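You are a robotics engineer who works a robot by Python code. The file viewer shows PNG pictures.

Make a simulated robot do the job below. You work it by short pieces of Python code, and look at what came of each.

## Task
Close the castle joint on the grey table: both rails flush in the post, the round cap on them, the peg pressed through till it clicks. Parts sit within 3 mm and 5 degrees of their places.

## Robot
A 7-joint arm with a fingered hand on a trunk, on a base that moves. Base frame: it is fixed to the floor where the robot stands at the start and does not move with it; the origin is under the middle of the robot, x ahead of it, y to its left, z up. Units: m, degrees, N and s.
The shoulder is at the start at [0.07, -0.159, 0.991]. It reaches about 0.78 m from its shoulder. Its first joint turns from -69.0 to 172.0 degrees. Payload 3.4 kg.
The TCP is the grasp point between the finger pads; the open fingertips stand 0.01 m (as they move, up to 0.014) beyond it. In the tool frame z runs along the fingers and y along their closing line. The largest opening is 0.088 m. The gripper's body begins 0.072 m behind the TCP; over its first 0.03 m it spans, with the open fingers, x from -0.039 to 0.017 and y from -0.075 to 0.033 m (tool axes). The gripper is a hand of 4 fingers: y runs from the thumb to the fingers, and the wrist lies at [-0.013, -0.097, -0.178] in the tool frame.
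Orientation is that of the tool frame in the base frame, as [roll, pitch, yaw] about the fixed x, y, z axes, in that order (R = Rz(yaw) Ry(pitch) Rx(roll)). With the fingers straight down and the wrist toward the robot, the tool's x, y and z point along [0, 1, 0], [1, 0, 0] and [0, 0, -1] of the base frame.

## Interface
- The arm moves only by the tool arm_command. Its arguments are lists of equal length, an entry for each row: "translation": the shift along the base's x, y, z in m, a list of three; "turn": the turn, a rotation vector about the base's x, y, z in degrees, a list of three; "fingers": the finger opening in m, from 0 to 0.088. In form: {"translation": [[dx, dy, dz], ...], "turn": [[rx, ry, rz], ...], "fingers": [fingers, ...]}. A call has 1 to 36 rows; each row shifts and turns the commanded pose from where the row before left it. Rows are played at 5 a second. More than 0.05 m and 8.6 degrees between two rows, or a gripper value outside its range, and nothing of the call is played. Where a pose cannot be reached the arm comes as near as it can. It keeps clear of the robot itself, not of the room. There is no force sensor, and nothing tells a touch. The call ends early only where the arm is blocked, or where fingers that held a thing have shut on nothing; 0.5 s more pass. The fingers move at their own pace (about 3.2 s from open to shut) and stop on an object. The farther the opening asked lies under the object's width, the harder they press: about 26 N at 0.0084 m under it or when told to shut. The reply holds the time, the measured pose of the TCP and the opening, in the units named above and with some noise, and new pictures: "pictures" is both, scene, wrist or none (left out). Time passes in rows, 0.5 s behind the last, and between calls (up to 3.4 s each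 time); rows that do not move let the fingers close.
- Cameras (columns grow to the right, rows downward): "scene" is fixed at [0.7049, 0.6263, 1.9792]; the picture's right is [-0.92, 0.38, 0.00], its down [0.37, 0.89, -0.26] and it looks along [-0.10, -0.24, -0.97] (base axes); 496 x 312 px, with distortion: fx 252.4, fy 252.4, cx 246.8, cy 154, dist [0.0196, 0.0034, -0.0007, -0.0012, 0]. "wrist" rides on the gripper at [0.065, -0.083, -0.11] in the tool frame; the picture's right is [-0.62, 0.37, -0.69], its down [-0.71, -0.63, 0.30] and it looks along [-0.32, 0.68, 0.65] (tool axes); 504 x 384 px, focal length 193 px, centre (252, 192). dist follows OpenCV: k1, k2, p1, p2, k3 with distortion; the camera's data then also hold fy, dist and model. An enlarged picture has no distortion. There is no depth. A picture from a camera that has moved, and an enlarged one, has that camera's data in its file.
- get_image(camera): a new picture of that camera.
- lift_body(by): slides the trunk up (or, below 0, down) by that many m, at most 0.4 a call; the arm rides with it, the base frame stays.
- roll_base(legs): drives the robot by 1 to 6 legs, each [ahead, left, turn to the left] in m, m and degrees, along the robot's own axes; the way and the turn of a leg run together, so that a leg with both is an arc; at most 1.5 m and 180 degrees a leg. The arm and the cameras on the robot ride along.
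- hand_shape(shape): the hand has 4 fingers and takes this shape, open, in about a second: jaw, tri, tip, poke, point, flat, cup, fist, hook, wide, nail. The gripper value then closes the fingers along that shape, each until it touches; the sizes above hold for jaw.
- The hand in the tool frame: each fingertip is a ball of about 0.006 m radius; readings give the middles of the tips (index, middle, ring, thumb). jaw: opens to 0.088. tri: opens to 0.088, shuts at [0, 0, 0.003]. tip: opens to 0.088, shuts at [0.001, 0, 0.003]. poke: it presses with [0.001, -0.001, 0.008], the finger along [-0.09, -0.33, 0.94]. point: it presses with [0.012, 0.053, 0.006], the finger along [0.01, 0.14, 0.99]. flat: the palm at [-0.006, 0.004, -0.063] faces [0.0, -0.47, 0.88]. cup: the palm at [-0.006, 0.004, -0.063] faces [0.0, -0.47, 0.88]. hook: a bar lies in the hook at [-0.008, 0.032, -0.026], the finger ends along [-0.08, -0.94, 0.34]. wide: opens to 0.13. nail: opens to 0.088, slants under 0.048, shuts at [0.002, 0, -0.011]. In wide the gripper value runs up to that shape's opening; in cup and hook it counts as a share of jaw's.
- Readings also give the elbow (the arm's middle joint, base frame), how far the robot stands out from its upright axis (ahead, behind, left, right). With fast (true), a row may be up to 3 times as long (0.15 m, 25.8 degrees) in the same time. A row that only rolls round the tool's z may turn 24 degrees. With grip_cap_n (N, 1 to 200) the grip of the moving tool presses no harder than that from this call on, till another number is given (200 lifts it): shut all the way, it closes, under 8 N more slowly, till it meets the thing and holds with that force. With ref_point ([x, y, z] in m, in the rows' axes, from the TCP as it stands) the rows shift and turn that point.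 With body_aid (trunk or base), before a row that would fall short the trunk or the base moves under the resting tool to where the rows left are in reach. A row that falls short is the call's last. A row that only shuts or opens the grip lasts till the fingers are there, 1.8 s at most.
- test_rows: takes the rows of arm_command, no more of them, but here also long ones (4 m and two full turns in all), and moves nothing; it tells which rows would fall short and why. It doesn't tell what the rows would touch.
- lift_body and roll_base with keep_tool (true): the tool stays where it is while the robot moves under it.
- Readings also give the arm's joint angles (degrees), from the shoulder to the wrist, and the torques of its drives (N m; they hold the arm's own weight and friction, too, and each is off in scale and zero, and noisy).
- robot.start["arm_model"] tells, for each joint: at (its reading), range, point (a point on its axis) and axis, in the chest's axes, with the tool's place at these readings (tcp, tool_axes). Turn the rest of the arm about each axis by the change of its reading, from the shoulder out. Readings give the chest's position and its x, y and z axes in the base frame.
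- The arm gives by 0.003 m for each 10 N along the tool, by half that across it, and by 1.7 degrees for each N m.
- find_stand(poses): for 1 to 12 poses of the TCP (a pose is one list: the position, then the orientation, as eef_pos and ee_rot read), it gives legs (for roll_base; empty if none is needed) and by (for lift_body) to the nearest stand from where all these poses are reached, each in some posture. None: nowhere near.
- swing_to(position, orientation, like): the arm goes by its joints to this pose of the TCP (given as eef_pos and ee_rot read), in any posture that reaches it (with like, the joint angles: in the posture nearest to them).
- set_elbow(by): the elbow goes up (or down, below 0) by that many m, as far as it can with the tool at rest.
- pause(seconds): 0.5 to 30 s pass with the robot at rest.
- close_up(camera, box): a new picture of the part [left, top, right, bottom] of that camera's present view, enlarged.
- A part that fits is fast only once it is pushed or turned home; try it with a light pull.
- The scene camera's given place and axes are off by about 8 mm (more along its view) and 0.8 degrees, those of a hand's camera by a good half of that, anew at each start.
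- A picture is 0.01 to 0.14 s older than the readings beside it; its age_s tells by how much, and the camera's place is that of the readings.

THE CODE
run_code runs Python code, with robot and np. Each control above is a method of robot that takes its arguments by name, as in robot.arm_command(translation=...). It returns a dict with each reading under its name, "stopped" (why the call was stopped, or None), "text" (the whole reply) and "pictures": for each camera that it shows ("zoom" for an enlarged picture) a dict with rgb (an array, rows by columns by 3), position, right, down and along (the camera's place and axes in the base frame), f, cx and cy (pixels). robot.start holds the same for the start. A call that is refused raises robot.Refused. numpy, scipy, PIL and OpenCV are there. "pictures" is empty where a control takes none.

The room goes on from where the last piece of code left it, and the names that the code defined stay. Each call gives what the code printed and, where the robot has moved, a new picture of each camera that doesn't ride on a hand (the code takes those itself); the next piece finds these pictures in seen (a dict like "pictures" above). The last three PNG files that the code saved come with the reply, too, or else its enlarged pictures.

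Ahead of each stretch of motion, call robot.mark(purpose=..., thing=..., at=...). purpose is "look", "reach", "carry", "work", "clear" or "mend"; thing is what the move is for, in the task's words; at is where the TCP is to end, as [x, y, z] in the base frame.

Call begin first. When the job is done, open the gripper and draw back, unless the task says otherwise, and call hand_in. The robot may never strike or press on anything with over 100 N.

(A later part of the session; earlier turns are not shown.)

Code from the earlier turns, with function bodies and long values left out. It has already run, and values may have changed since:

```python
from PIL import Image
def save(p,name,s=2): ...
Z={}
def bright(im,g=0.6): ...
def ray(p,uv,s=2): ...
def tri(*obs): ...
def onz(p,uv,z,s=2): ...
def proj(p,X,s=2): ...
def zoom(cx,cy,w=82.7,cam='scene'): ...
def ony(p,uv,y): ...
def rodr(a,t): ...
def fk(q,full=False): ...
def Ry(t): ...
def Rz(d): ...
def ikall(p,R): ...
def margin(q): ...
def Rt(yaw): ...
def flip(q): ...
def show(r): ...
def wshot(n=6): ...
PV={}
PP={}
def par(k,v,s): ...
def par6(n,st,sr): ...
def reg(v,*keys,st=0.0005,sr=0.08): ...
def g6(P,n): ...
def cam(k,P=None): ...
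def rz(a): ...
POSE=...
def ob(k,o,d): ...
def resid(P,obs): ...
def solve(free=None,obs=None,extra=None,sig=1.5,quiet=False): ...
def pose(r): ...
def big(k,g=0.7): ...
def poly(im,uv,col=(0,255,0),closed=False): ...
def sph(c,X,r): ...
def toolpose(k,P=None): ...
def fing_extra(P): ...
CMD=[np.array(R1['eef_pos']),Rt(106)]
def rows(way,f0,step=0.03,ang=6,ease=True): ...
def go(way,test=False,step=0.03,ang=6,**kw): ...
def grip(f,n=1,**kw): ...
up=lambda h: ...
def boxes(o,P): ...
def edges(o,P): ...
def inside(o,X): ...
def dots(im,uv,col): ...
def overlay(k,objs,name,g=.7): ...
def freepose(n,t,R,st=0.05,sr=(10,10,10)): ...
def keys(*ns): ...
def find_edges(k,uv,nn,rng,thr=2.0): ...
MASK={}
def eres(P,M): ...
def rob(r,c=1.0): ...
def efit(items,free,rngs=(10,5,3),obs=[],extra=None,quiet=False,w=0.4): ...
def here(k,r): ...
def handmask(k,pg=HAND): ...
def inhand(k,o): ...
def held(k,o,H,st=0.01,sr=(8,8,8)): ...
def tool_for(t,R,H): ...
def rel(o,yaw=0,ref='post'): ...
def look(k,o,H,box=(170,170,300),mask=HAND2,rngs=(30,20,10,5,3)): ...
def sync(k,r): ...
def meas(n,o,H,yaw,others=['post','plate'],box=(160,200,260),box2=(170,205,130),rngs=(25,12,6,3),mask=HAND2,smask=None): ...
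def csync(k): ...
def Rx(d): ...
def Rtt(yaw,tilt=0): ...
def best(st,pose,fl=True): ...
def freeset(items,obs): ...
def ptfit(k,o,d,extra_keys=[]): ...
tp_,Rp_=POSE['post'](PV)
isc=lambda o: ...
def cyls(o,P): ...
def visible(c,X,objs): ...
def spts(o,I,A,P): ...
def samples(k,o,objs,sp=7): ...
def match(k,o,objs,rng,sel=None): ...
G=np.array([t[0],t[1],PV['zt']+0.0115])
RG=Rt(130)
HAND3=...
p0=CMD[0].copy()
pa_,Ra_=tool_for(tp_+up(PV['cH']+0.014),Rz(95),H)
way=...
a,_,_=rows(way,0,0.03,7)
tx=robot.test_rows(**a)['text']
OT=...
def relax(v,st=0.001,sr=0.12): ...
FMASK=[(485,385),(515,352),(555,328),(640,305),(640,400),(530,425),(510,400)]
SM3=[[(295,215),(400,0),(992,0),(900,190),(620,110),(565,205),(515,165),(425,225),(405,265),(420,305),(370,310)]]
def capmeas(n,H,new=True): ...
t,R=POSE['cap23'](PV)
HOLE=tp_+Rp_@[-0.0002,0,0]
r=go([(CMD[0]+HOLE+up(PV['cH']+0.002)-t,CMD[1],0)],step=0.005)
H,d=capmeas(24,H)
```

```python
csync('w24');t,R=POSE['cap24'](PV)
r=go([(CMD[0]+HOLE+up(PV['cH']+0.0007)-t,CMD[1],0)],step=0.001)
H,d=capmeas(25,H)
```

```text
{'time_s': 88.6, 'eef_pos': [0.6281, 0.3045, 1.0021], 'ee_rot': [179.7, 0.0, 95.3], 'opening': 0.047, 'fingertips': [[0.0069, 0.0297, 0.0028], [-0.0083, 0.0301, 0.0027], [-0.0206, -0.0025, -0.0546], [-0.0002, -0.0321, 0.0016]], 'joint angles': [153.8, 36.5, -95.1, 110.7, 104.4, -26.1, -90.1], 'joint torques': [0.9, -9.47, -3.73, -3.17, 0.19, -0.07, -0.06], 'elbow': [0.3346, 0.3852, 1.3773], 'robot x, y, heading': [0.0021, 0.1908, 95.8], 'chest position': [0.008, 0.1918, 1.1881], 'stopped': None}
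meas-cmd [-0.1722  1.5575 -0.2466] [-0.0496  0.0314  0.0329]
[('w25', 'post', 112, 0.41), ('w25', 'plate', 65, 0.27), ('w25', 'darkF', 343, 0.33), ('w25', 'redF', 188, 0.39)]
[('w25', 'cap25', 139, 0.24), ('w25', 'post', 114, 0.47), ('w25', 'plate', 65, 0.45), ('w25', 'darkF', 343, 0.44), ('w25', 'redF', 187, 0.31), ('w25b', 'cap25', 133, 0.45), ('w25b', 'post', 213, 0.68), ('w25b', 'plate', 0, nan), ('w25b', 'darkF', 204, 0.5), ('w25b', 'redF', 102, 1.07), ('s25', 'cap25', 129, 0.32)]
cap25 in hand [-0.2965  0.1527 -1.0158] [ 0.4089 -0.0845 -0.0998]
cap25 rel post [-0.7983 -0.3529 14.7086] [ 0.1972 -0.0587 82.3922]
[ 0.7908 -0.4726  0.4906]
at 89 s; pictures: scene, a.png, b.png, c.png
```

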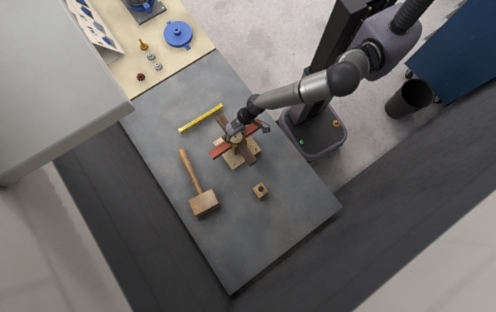

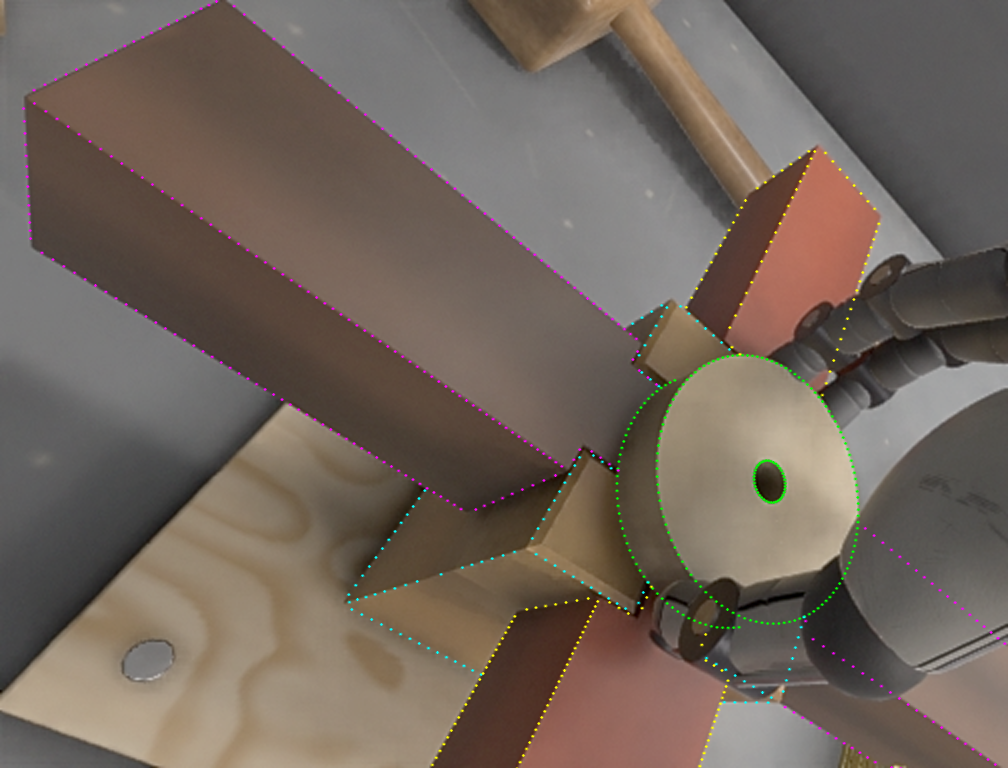

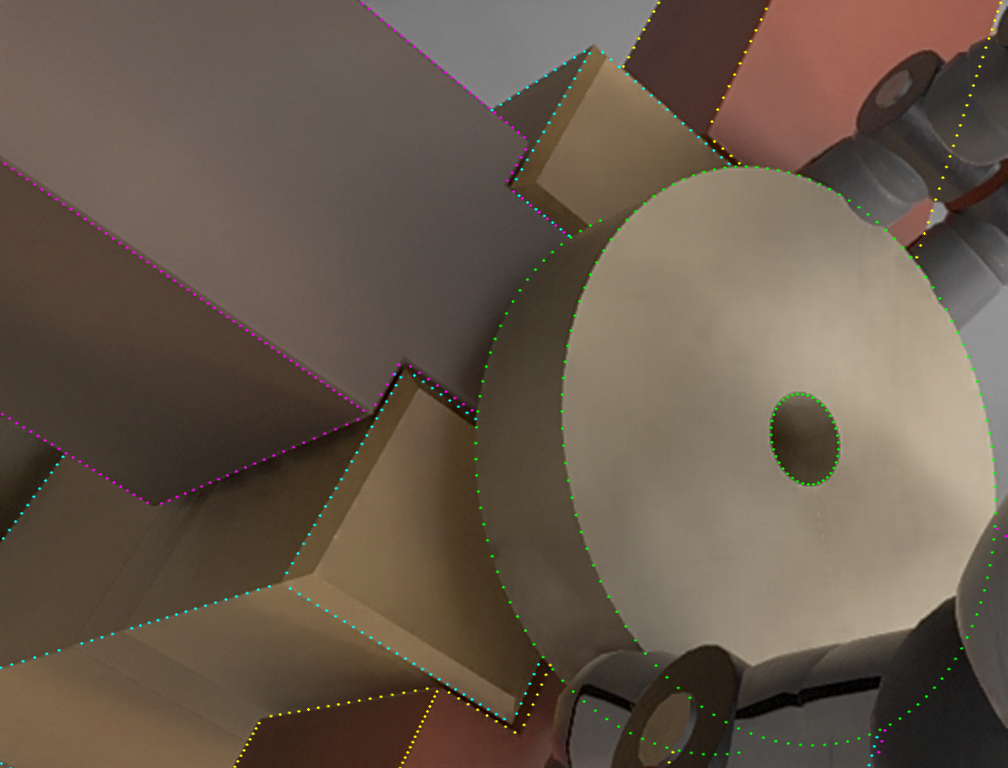

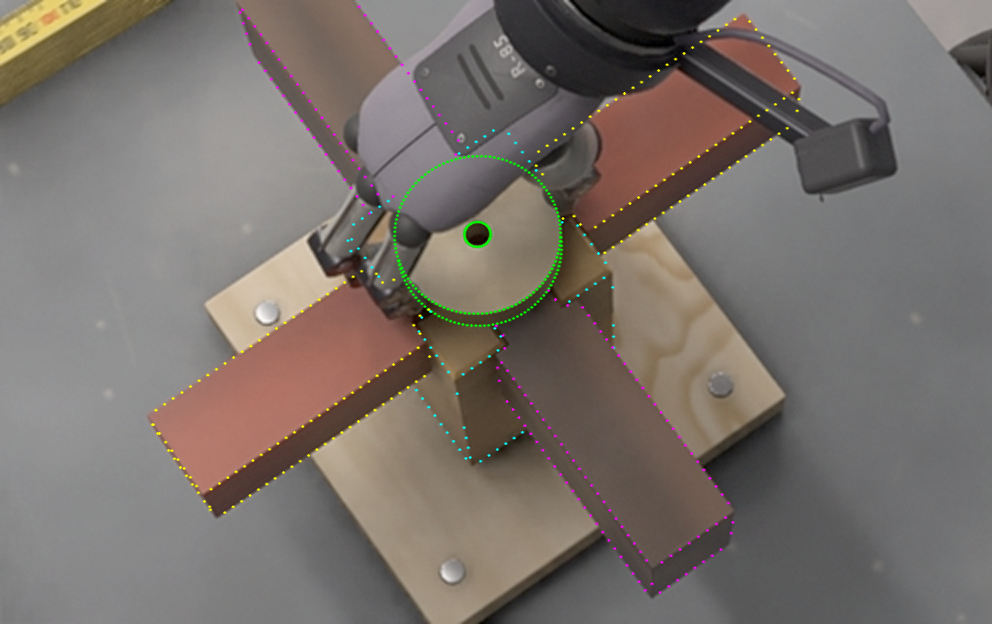

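```python
csync('w25')
r=go([(CMD[0]+Rp_@[0.00055,0.00025,-0.0002],CMD[1],0,0.0007),(CMD[0]+Rp_@[0.00055,0.00025,-0.0014],CMD[1],0,0.0007)])
H,d=capmeas(26,H)
```

```text
{'time_s': 90.0, 'eef_pos': [0.6281, 0.302, 1.0035], 'ee_rot': [179.5, 0.0, 95.2], 'opening': 0.047, 'fingertips': [[0.0069, 0.0297, 0.0028], [-0.0083, 0.0301, 0.0027], [-0.0206, -0.0025, -0.0546], [-0.0002, -0.0321, 0.0016]], 'joint angles': [149.2, 37.1, -94.7, 110.3, 105.3, -29.4, -88.1], 'joint torques': [1.36, -6.85, -3.21, -2.46, 0.13, 0.06, -0.12], 'elbow': [0.3393, 0.4005, 1.3646], 'robot x, y, heading': [0.0021, 0.1908, 95.8], 'chest position': [0.0064, 0.1905, 1.1881], 'stopped': None}
meas-cmd [-0.1614 -0.8245  2.464 ] [-0.057  -0.1974 -0.0883]
[('w26', 'post', 115, 0.5), ('w26', 'plate', 60, 0.32), ('w26', 'darkF', 345, 0.33), ('w26', 'redF', 187, 0.38)]
[('w26', 'cap26', 133, 0.23), ('w26', 'post', 117, 0.46), ('w26', 'plate', 60, 0.51), ('w26', 'darkF', 346, 0.43), ('w26', 'redF', 183, 0.33), ('w26b', 'cap26', 134, 0.41), ('w26b', 'post', 214, 0.77), ('w26b', 'plate', 0, nan), ('w26b', 'darkF', 208, 0.56), ('w26b', 'redF', 96, 0.98), ('s26', 'cap26', 131, 0.34)]
cap26 in hand [-0.3665  0.0455 -1.514 ] [ 0.4518  0.039  -0.14  ]
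cap26 rel post [ 0.4451 -0.464  14.5377] [ 0.0481  0.006  82.3518]
[ 1.4759 -0.592   1.0306]
at 90 s; pictures: scene, a.png, b.png, c.png
```

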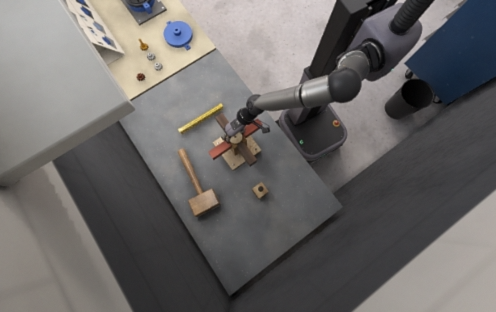

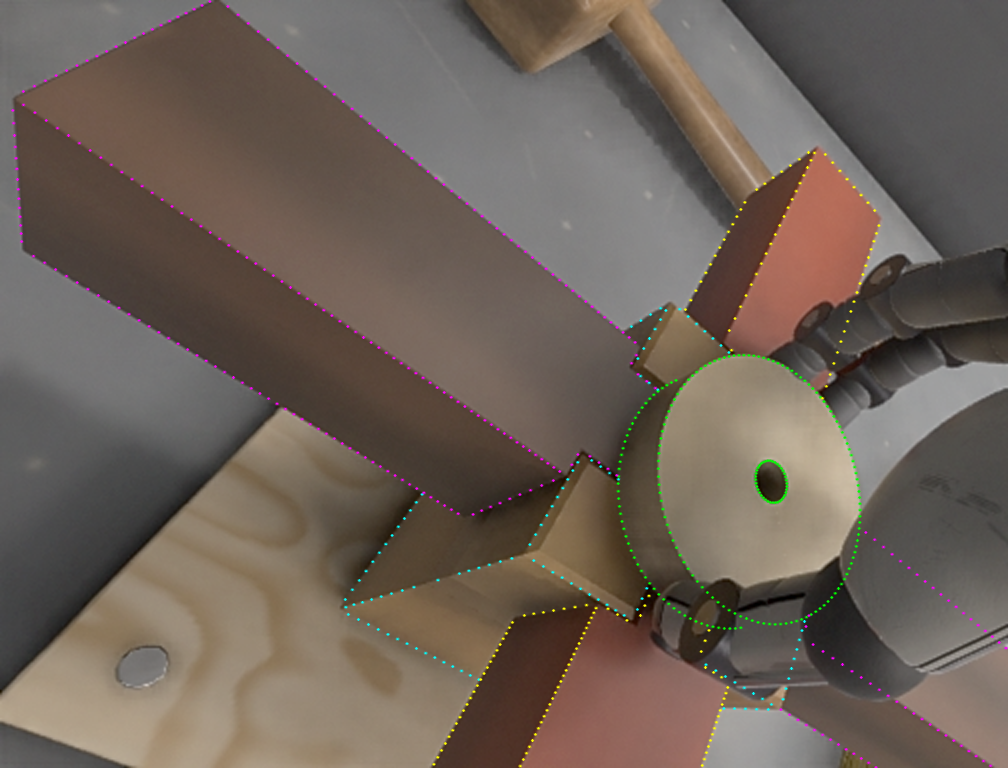

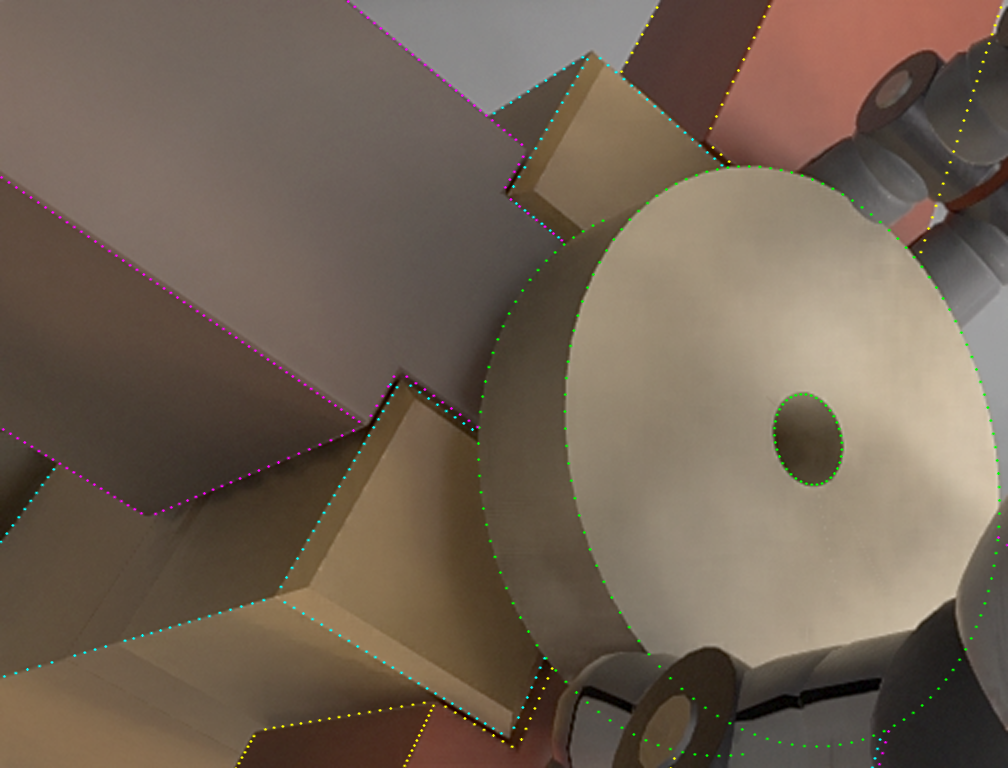

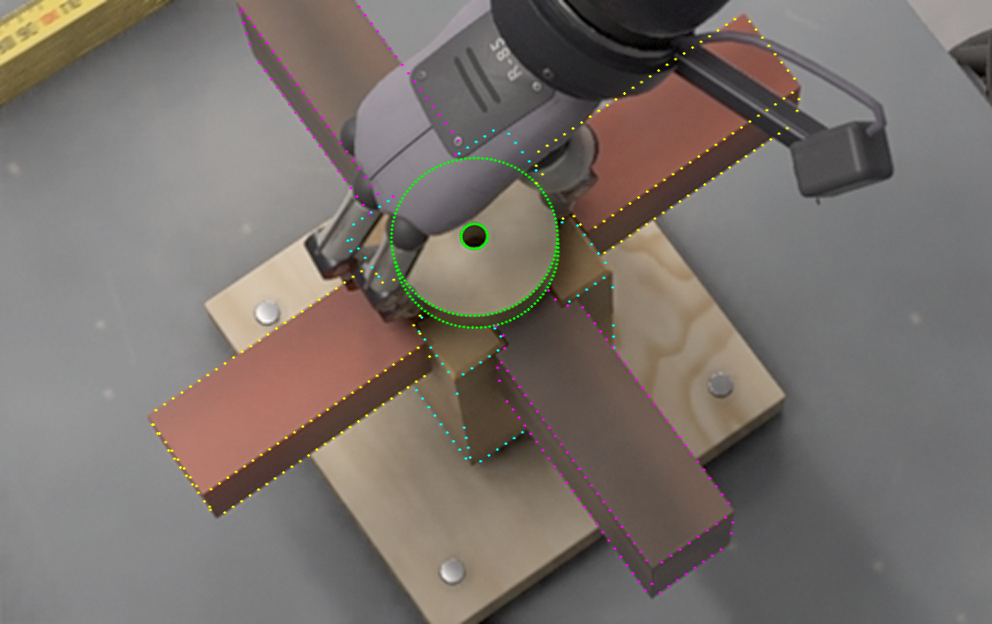

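```python
csync('w26')
robot.mark(purpose='clear',thing='round cap',at=(CMD[0]+up(0.04)).tolist())
r=grip(0.074)
H,d=capmeas(27,H)
par('gx',PV['hx'],0.002);par('gy',PV['hy'],0.002)
POSE['peg0']=lambda P:(np.array([P['gx'],P['gy'],P['gz']]),np.eye(3))
print(tri((cam('wpeg'),(541,128)),(cam('s20c'),(361,80))),tri((cam('w1peg'),(560,152)),(cam('s20c'),(361,80))))
PV['gz']=float(tri((cam('wpeg'),(541,128)),(cam('s20c'),(361,80)))[0][2])
S=['peg0','hold']
efit([(k,'peg0',S) for k in ('wpeg','w1peg')],['gx','gy','gR','gs'],rngs=(14,8,4,3))
def circ(im,c,o,rad,z,col=(255,255,0)):
    t,R=POSE[o](PV);a=np.linspace(0,2*np.pi,50);dots(im,proj(c,np.stack([rad*np.cos(a),rad*np.sin(a),z+0*a],1)@R.T+t),col)
for k,n in (('wpeg','a.png'),('w1peg','b.png')):
    im_=overlay(k,S,n,.5);circ(im_,cam(k),'peg0',PV['gR'],0);circ(im_,cam(k),'peg0',PV['gR'],-PV['gH'],(255,0,0));Image.fromarray(im_).save(n)
```

```text
{'time_s': 91.4, 'eef_pos': [0.6287, 0.3034, 1.0008], 'ee_rot': [179.7, 0.0, 95.1], 'opening': 0.0728, 'fingertips': [[0.0088, 0.0431, 0.003], [-0.009, 0.0428, 0.0033], [-0.0216, -0.0066, -0.0473], [-0.0002, -0.0437, 0.0019]], 'joint angles': [149.2, 37.2, -94.6, 110.3, 105.6, -29.3, -88.4], 'joint torques': [1.83, -8.98, -4.09, -2.98, 0.2, -0.02, -0.06], 'elbow': [0.3369, 0.404, 1.3669], 'robot x, y, heading': [0.0021, 0.1908, 95.8], 'chest position': [0.0069, 0.1906, 1.1881], 'stopped': None}
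[('w27', 'post', 103, 0.39), ('w27', 'plate', 60, 0.36), ('w27', 'darkF', 349, 0.36), ('w27', 'redF', 181, 0.4)]
[('w27', 'cap27', 115, 0.18), ('w27', 'post', 103, 0.37), ('w27', 'plate', 60, 0.48), ('w27', 'darkF', 351, 0.46), ('w27', 'redF', 180, 0.4), ('w27b', 'cap27', 117, 0.48), ('w27b', 'post', 216, 0.76), ('w27b', 'plate', 0, nan), ('w27b', 'darkF', 210, 0.55), ('w27b', 'redF', 84, 0.99), ('s27', 'cap27', 139, 0.31)]
cap27 in hand [-0.7172  0.2319 -3.1008] [ 0.4012  0.062  -0.184 ]
cap27 rel post [ 0.6596 -0.5864 14.476 ] [ 0.0602  0.0512 82.3091]
[0.5067 0.3552 0.505 ]
(array([0.6127, 0.5298, 0.9507]), [0.0004, 0.0004]) (array([0.6129, 0.53  , 0.9536]), [0.0005, 0.0005])
gx 613.08±0.12; gy 530.09±0.15; gR 10.97±0.04; gs 3.99±0.04
[('wpeg', 'peg0', 65, 0.36), ('w1peg', 'peg0', 31, 0.39)]
at 91 s; pictures: scene, c.png, a.png, b.png
```

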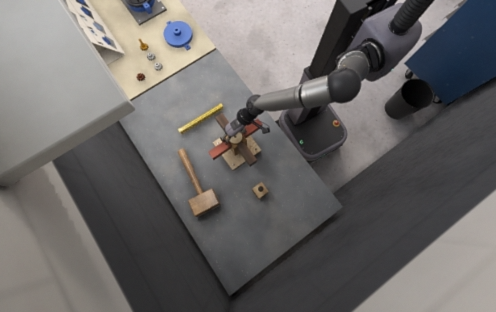

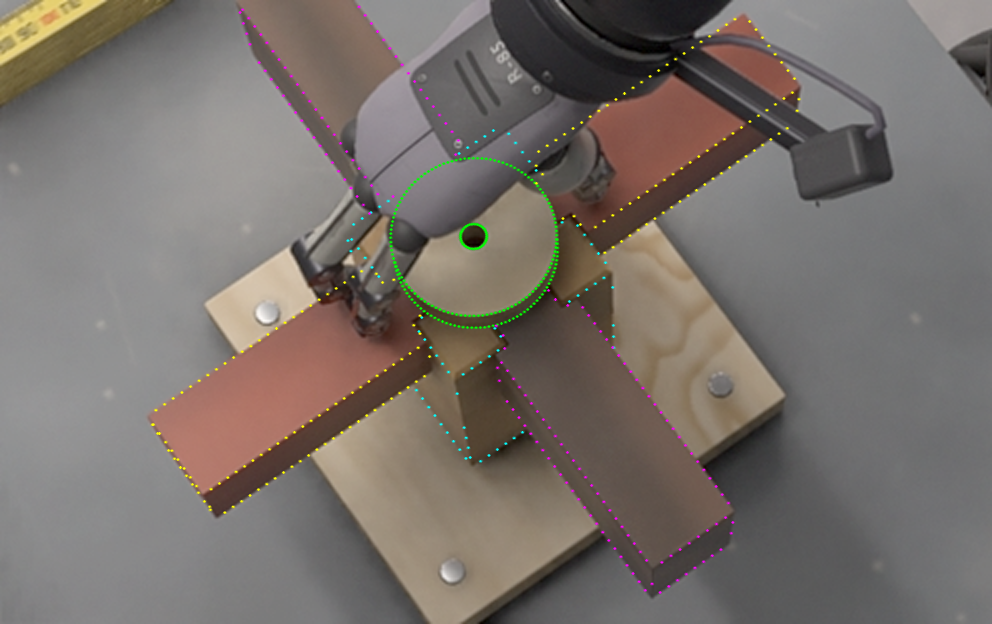

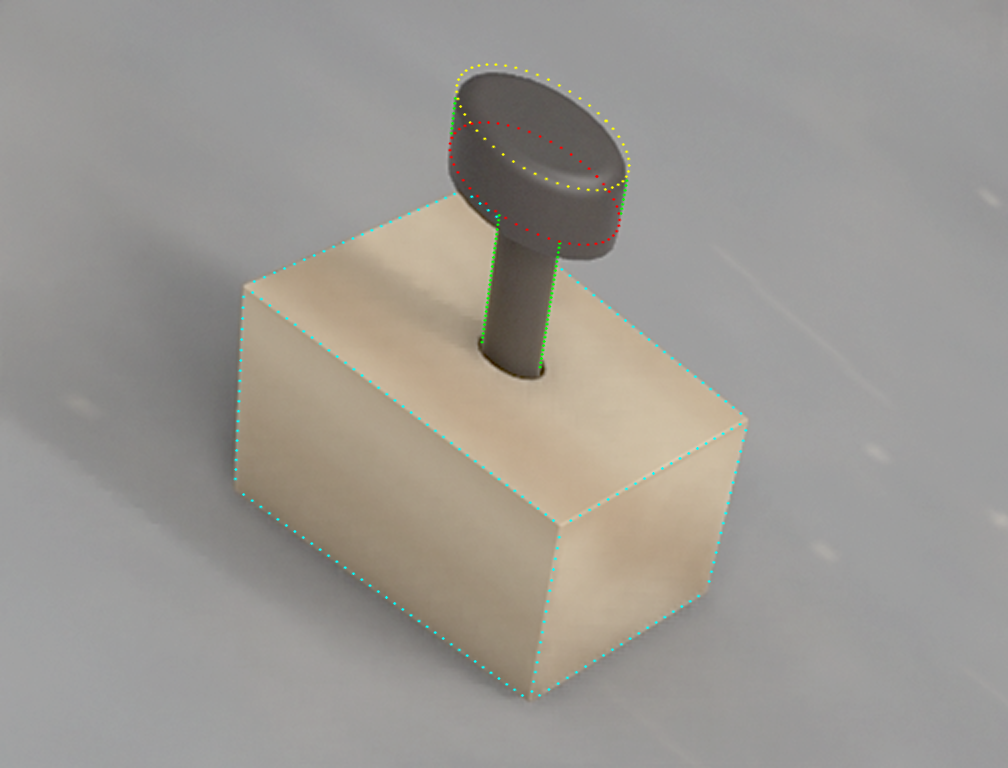

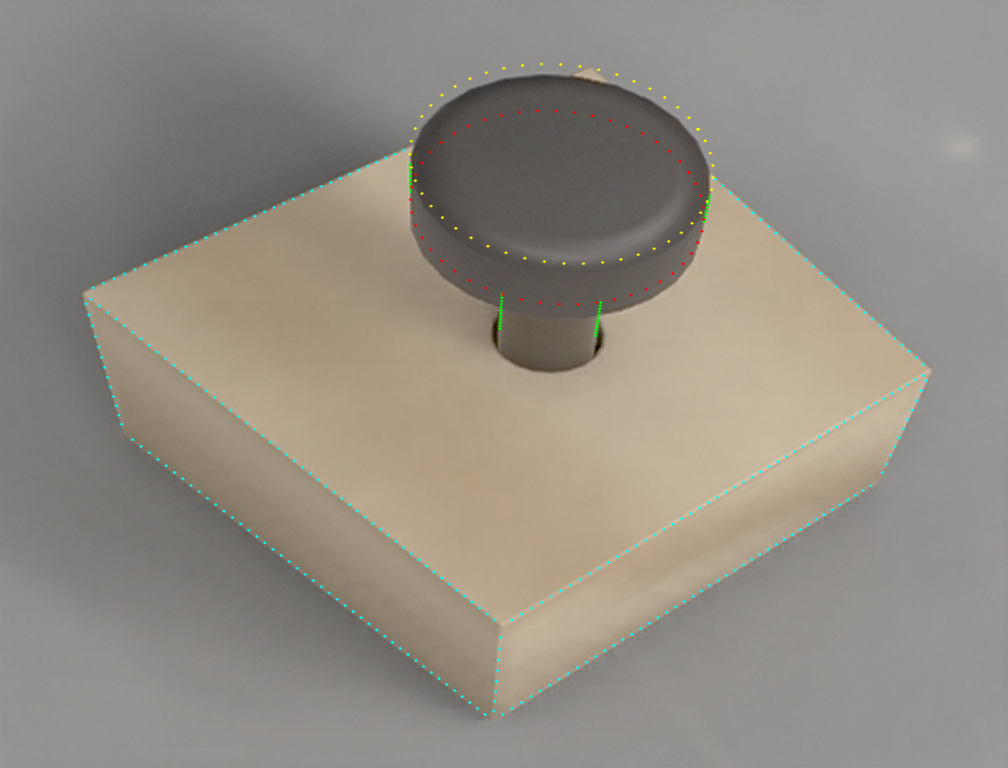

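```python
PV['gH']=0.016;PV['gz']=0.9505;PV['gL']=0.095
G=np.array([PV['gx'],PV['gy'],PV['gz']-0.004]);RG=Rt(100);G=G-RG@[0,0.0005,0]
csync('w27');p0=CMD[0].copy()
robot.mark(purpose='reach',thing='peg',at=G.tolist())
way=[(p0+up(0.03),CMD[1],0.074,0.012),(p0+[0,0.05,0.04],Rt(96),0.068),(G+[0,-0.04,0.075],RG,0.046),(G+up(0.03),RG,0.042,0.02)]
r=go(way)
Z['w28']=zoom(185,235,170,'wrist');reg('w28','w28');relax('w28');handmask('w28')
efit([('w28',o,S) for o in S],keys('w28'),rngs=(20,10,5,3));overlay('w28',S,'a.png');print(toolpose('w28')[0]);inhand('w28','peg0')
Z['s28']=zoom(237,143);reg('scene','s28');overlay('s28',['cap27','post','darkF','redF'],'b.png');
```

```text
{'time_s': 95.1, 'eef_pos': [0.6121, 0.5283, 0.9773], 'ee_rot': [-179.8, 0.0, 99.9], 'opening': 0.041, 'fingertips': [[0.0071, 0.0252, 0.0036], [-0.0084, 0.0278, 0.0028], [-0.021, -0.0057, -0.0468], [-0.0001, -0.0279, 0.0024]], 'joint angles': [123.5, 23.3, -66.8, 96.3, 84.5, -20.9, -39.2], 'joint torques': [7.97, -4.14, -5.1, -2.72, 0.11, 0.29, -0.1], 'elbow': [0.2681, 0.5049, 1.3156], 'robot x, y, heading': [0.0021, 0.1908, 95.8], 'chest position': [0.0073, 0.1933, 1.1873], 'stopped': None}
meas-cmd [-0.4881 -1.7035  0.8   ] [-0.0346  0.197  -0.1   ]
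w28.t0 -0.09±0.31; w28.t1 0.18±0.30; w28.t2 1.53±0.30; w28.r0 -0.14±0.08; w28.r1 0.16±0.08; w28.r2 -0.14±0.08
[('w28', 'peg0', 49, 1.74), ('w28', 'hold', 240, 0.2)]
[0.6128 0.5288 0.9778]
peg0 in hand [ 1.2662  0.5627 27.3114] [  0.024   -0.2949 -99.954 ]
at 95 s; pictures: scene, a.png, b.png
```

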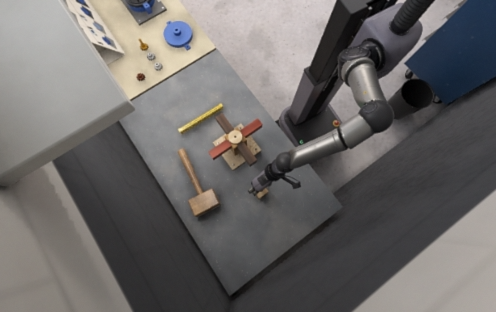

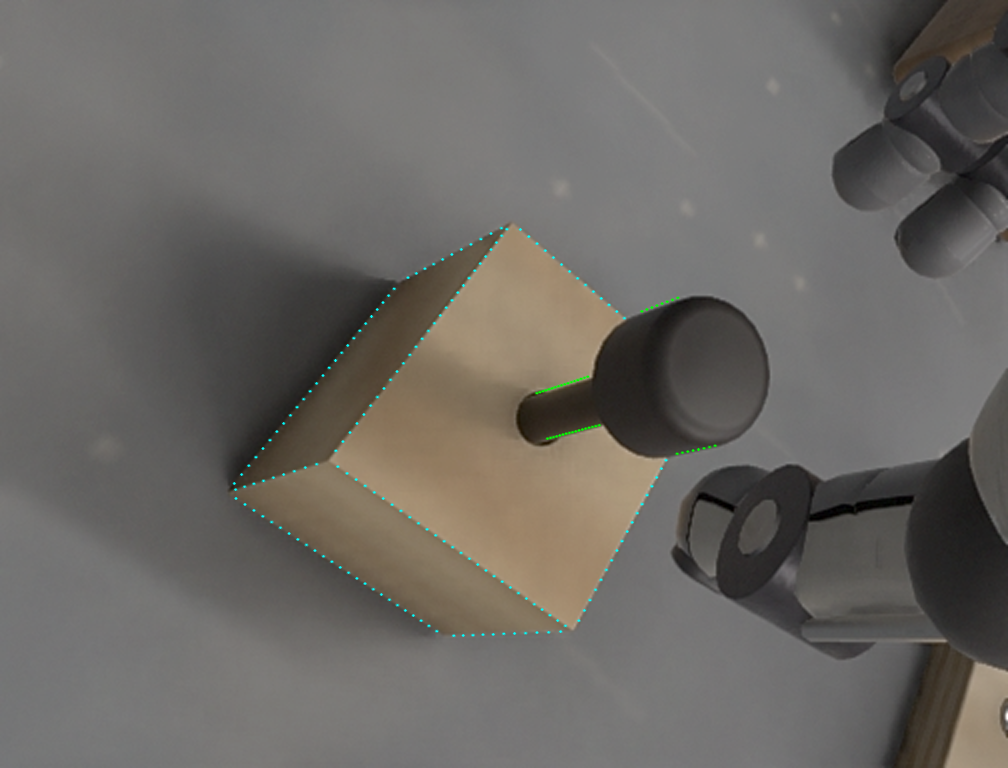

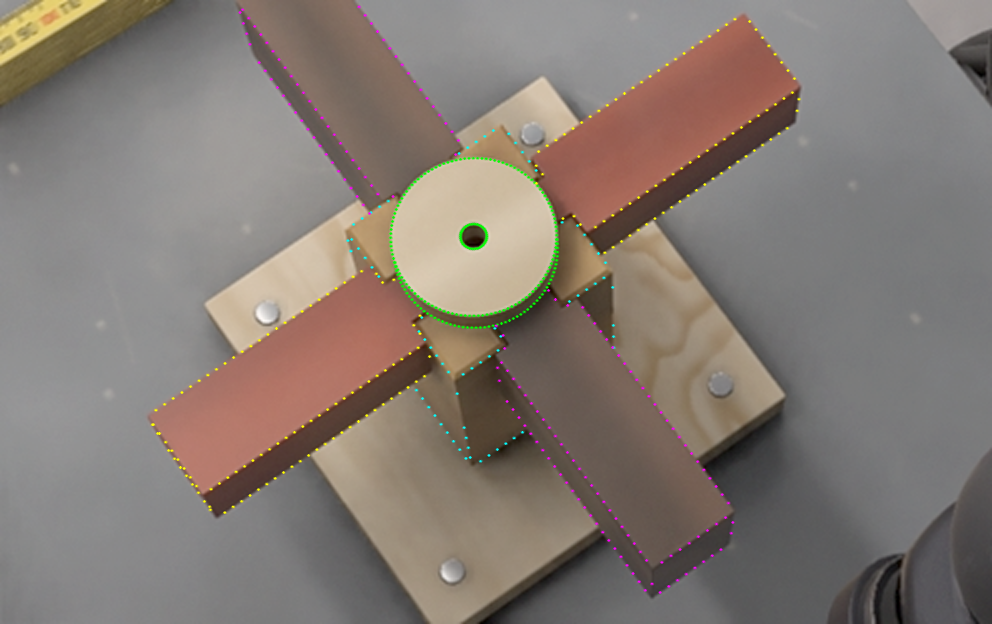

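```python
csync('w28');G=np.array([PV['gx']-0.0002,PV['gy']-0.0002,PV['gz']-0.0045])-RG@[-0.0003,0.0003,0]
r=go([(G+up(0.016),RG,0.04),(G,RG,0.036,0.008)],step=0.012)
r=grip(0.0,2,grip_cap_n=14)
Z['w29']=zoom(190,215,140,'wrist');reg('w29','w29');relax('w29')
efit([('w29','hold',S)],keys('w29'),rngs=(20,10,5,3));overlay('w29',S,'a.png',.55);print(toolpose('w29')[0]);H=inhand('w29','peg0')
```

```text
{'time_s': 96.7, 'eef_pos': [0.6122, 0.5302, 0.9455], 'ee_rot': [-179.8, 0.0, 99.9], 'opening': 0.0365, 'fingertips': [[0.0064, 0.024, 0.0032], [-0.008, 0.0246, 0.0032], [-0.021, -0.0057, -0.0468], [0.0, -0.0251, 0.0021]], 'joint angles': [123.0, 27.3, -61.6, 94.8, 90.3, -15.6, -46.1], 'joint torques': [6.94, -4.12, -4.38, -2.97, 0.15, 0.33, -0.08], 'elbow': [0.2839, 0.4992, 1.3072], 'robot x, y, heading': [0.0021, 0.1908, 95.8], 'chest position': [0.0074, 0.1934, 1.1873], 'stopped': None}
meas-cmd [-0.333   0.0663 -0.5   ] [-0.0346  0.197  -0.1   ]
{'time_s': 98.8, 'eef_pos': [0.6124, 0.5302, 0.9455], 'ee_rot': [-179.8, 0.0, 99.9], 'opening': 0.0142, 'fingertips': [[0.0071, 0.011, 0.0028], [-0.0072, 0.0117, 0.003], [-0.021, -0.006, -0.0522], [-0.0005, -0.0154, 0.0022]], 'joint angles': [123.0, 27.4, -61.6, 94.8, 90.3, -15.6, -46.2], 'joint torques': [7.53, -4.7, -4.6, -2.69, 0.08, 0.24, -0.07], 'elbow': [0.2856, 0.4977, 1.3037], 'robot x, y, heading': [0.0021, 0.1908, 95.8], 'chest position': [0.0074, 0.1933, 1.1873], 'stopped': None}
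w29.t0 -0.19±0.23; w29.t1 -0.75±0.24; w29.t2 0.80±0.20; w29.r0 -0.08±0.07; w29.r1 0.17±0.07; w29.r2 -0.03±0.06
[('w29', 'hold', 258, 0.2)]
[0.6134 0.5306 0.9458]
peg0 in hand [-0.4655 -0.4258 -4.652 ] [  0.1033  -0.2734 -99.9298]
at 99 s; pictures: scene, a.png
```

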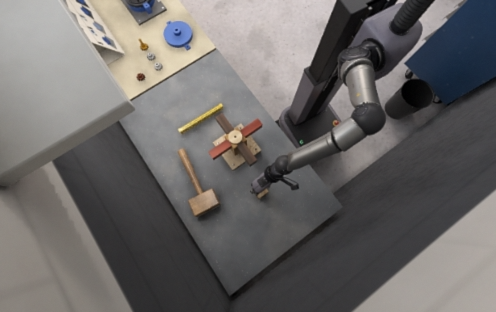

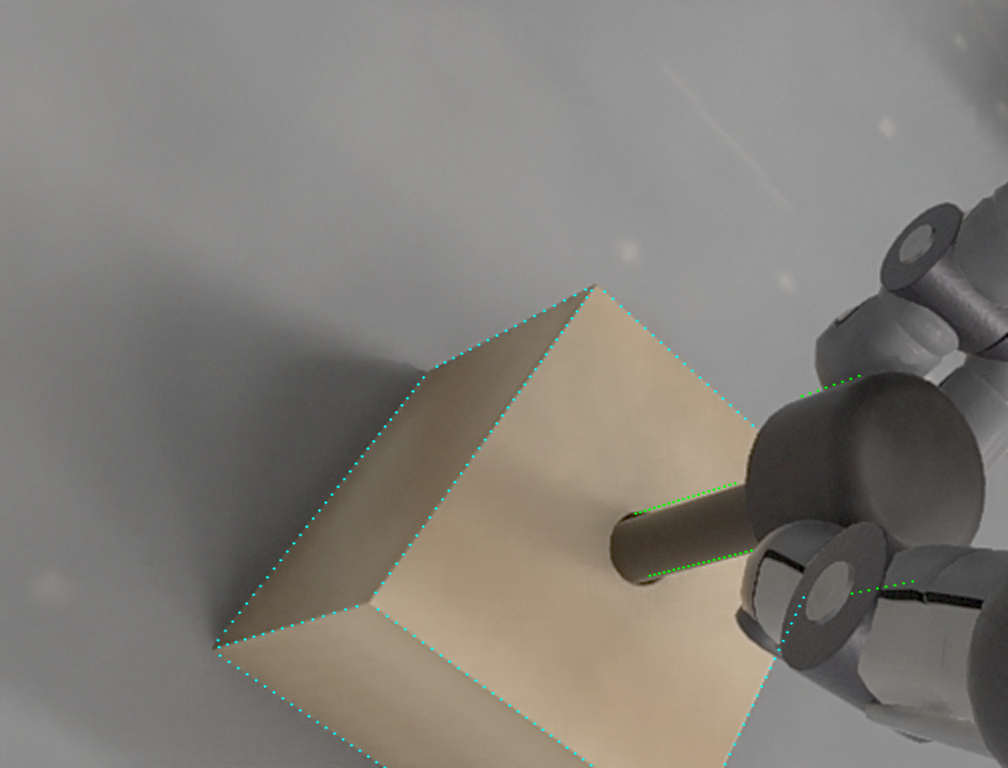

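```python
csync('w29');robot.mark(purpose='carry',thing='peg',at=(tp_+up(0.026)).tolist())
r=go([(CMD[0]+up(0.066),CMD[1],0)],step=0.009)
Z['w30']=zoom(190,225,140,'wrist');reg('w30','w30');relax('w30');H=(H[0],Rt(0));held('w30','peg30',H,0.002,(3,3,0.01));S=['peg30','hold']
overlay('w30',S,'a.png',.55);Z['s30']=zoom(262,184);reg('scene','s30');overlay('s30',S,'b.png');
```

```text
{'time_s': 101.3, 'eef_pos': [0.6127, 0.5315, 1.0114], 'ee_rot': [-179.8, -0.1, 99.9], 'opening': 0.0142, 'fingertips': [[0.0071, 0.011, 0.0028], [-0.0072, 0.0117, 0.003], [-0.0209, -0.0037, -0.0551], [-0.0005, -0.0154, 0.0022]], 'joint angles': [124.1, 19.9, -71.7, 96.1, 78.3, -26.1, -32.1], 'joint torques': [7.18, -4.91, -5.6, -3.07, 0.03, 0.26, -0.03], 'elbow': [0.2538, 0.5053, 1.3234], 'robot x, y, heading': [0.0021, 0.1908, 95.8], 'chest position': [0.0066, 0.1922, 1.1866], 'stopped': None}
meas-cmd [-0.7127  0.8973 -0.4453] [ 0.3062  0.1292 -0.0303]
at 101 s; pictures: scene, a.png, b.png
```

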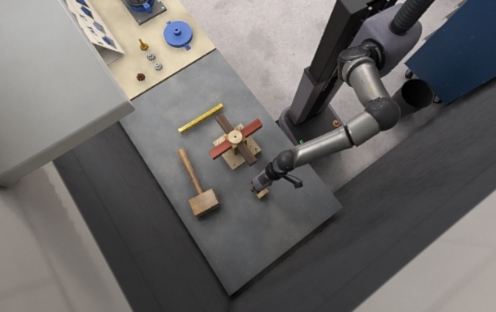

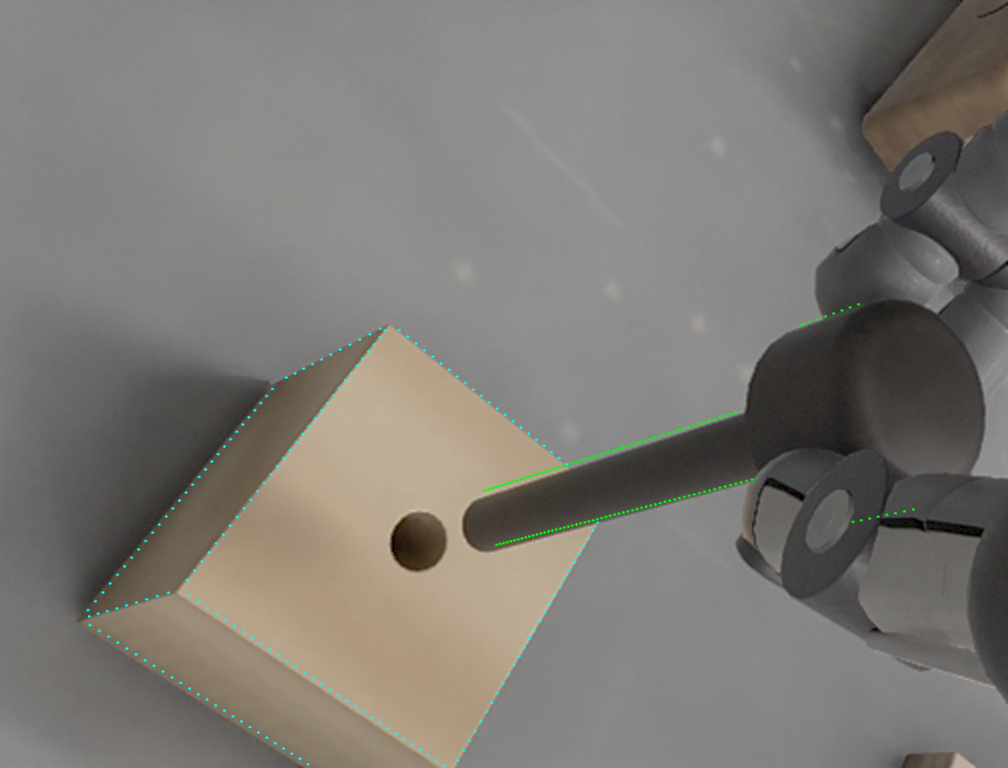

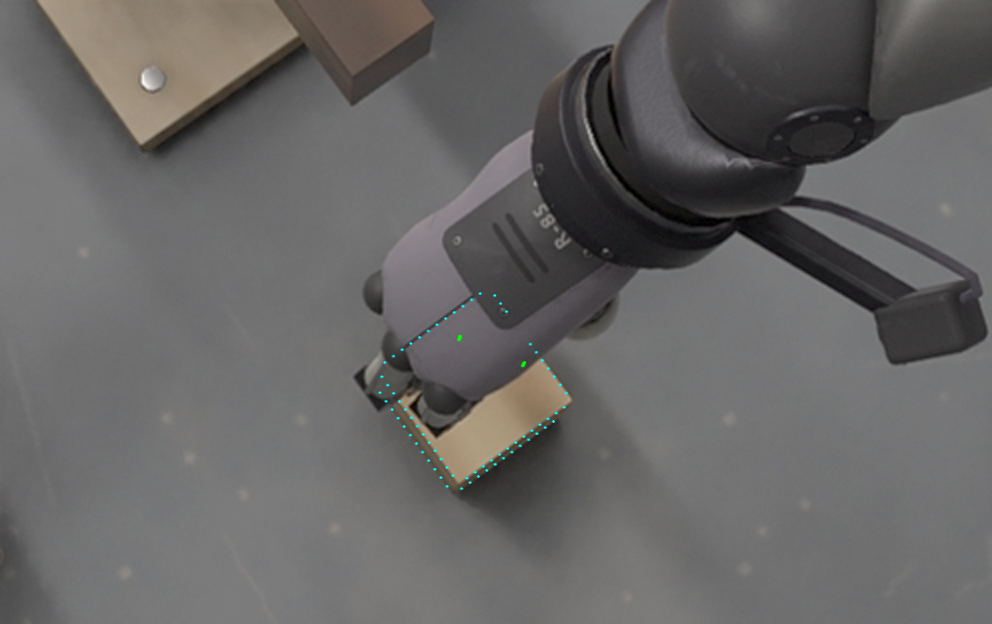

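```python
MASK['w30']=[[(730,560),(745,470),(790,440),(880,440),(1008,470),(1008,700),(830,680)]]
efit([('w30',o,S) for o in S],keys('w30','peg30'),rngs=(12,6,3));H=inhand('w30','peg30')
Z['w30t']=zoom(205,232,84,'wrist');reg('w30','w30t');save(bright(Z['w30t']['rgb'],.45),'c.png')
csync('w30');CT_,_=POSE['cap27'](PV)
Rg=Rt(92);pg=CT_+up(0.016)-Rg@(H[0]+H[1]@[0,0,-PV['gL']]);print(pg)
way=[(CMD[0]+[0,-0.005,0.06],Rt(99),0),(np.array([0.615,0.475,pg[2]+0.008]),Rt(97),0),(pg+[0,0.02,0.008],Rg,0),(pg,Rg,0,0.012)]
a,_,_=rows(way+[(pg-up(0.1),Rg,0)],0,0.03,7);tx=robot.test_rows(**a)['text'];print(len(a['turn']),tx)
if tx.startswith('every row'):
    r=go(way)
    Z['w31']=zoom(170,225,260,'wrist');Z['w31b']=zoom(210,225,110,'wrist');reg('w31','w31','w31b');relax('w31');held('w31','peg31',H,0.001,(2,2,0.01))
    S=['peg31','cap27','darkF','redF']
    overlay('w31',S,'a.png');Z['s31']=zoom(237,140);reg('scene','s31');save(Z['s31'],'b.png')
```

```text
w30.t0 -1.04±0.31; w30.t1 0.03±0.32; w30.t2 1.41±0.28; w30.r0 0.01±0.07; w30.r1 0.17±0.07; w30.r2 -0.06±0.07; peg30.t0 -0.57±0.75; peg30.t1 -1.28±1.02; peg30.t2 0.01±2.00; peg30.r0 -0.36±1.03; peg30.r1 0.95±0.77; peg30.r2 0.00±0.01
[('w30', 'peg30', 118, 0.12), ('w30', 'hold', 267, 0.19)]
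peg30 in hand [-0.9359  0.113  -6.0037] [-0.2569  0.8135  0.0066]
[0.6288 0.3045 1.1082]
17 every row is in reach
fingertips at the last pose, as now bent (base frame): [[0.638, 0.311, 1.006], [0.639, 0.298, 1.006], [0.624, 0.283, 1.064], [0.612, 0.304, 1.007]]
{'time_s': 104.8, 'eef_pos': [0.6267, 0.3032, 1.1103], 'ee_rot': [179.8, -0.1, 92.2], 'opening': 0.0142, 'fingertips': [[0.0071, 0.011, 0.0028], [-0.0072, 0.0117, 0.003], [-0.0209, -0.0037, -0.0551], [-0.0005, -0.0154, 0.0022]], 'joint angles': [151.8, 23.9, -103.4, 107.4, 72.0, -33.7, -54.9], 'joint torques': [1.64, -7.47, -4.07, -3.91, 0.17, 0.2, -0.04], 'elbow': [0.2801, 0.3996, 1.4081], 'robot x, y, heading': [0.0021, 0.1908, 95.8], 'chest position': [0.0078, 0.1921, 1.1864], 'stopped': None}
meas-cmd [-2.1096 -1.3356  2.0945] [ 0.1073 -0.1962  0.1998]
at 105 s; pictures: scene, c.png, a.png, b.png
```

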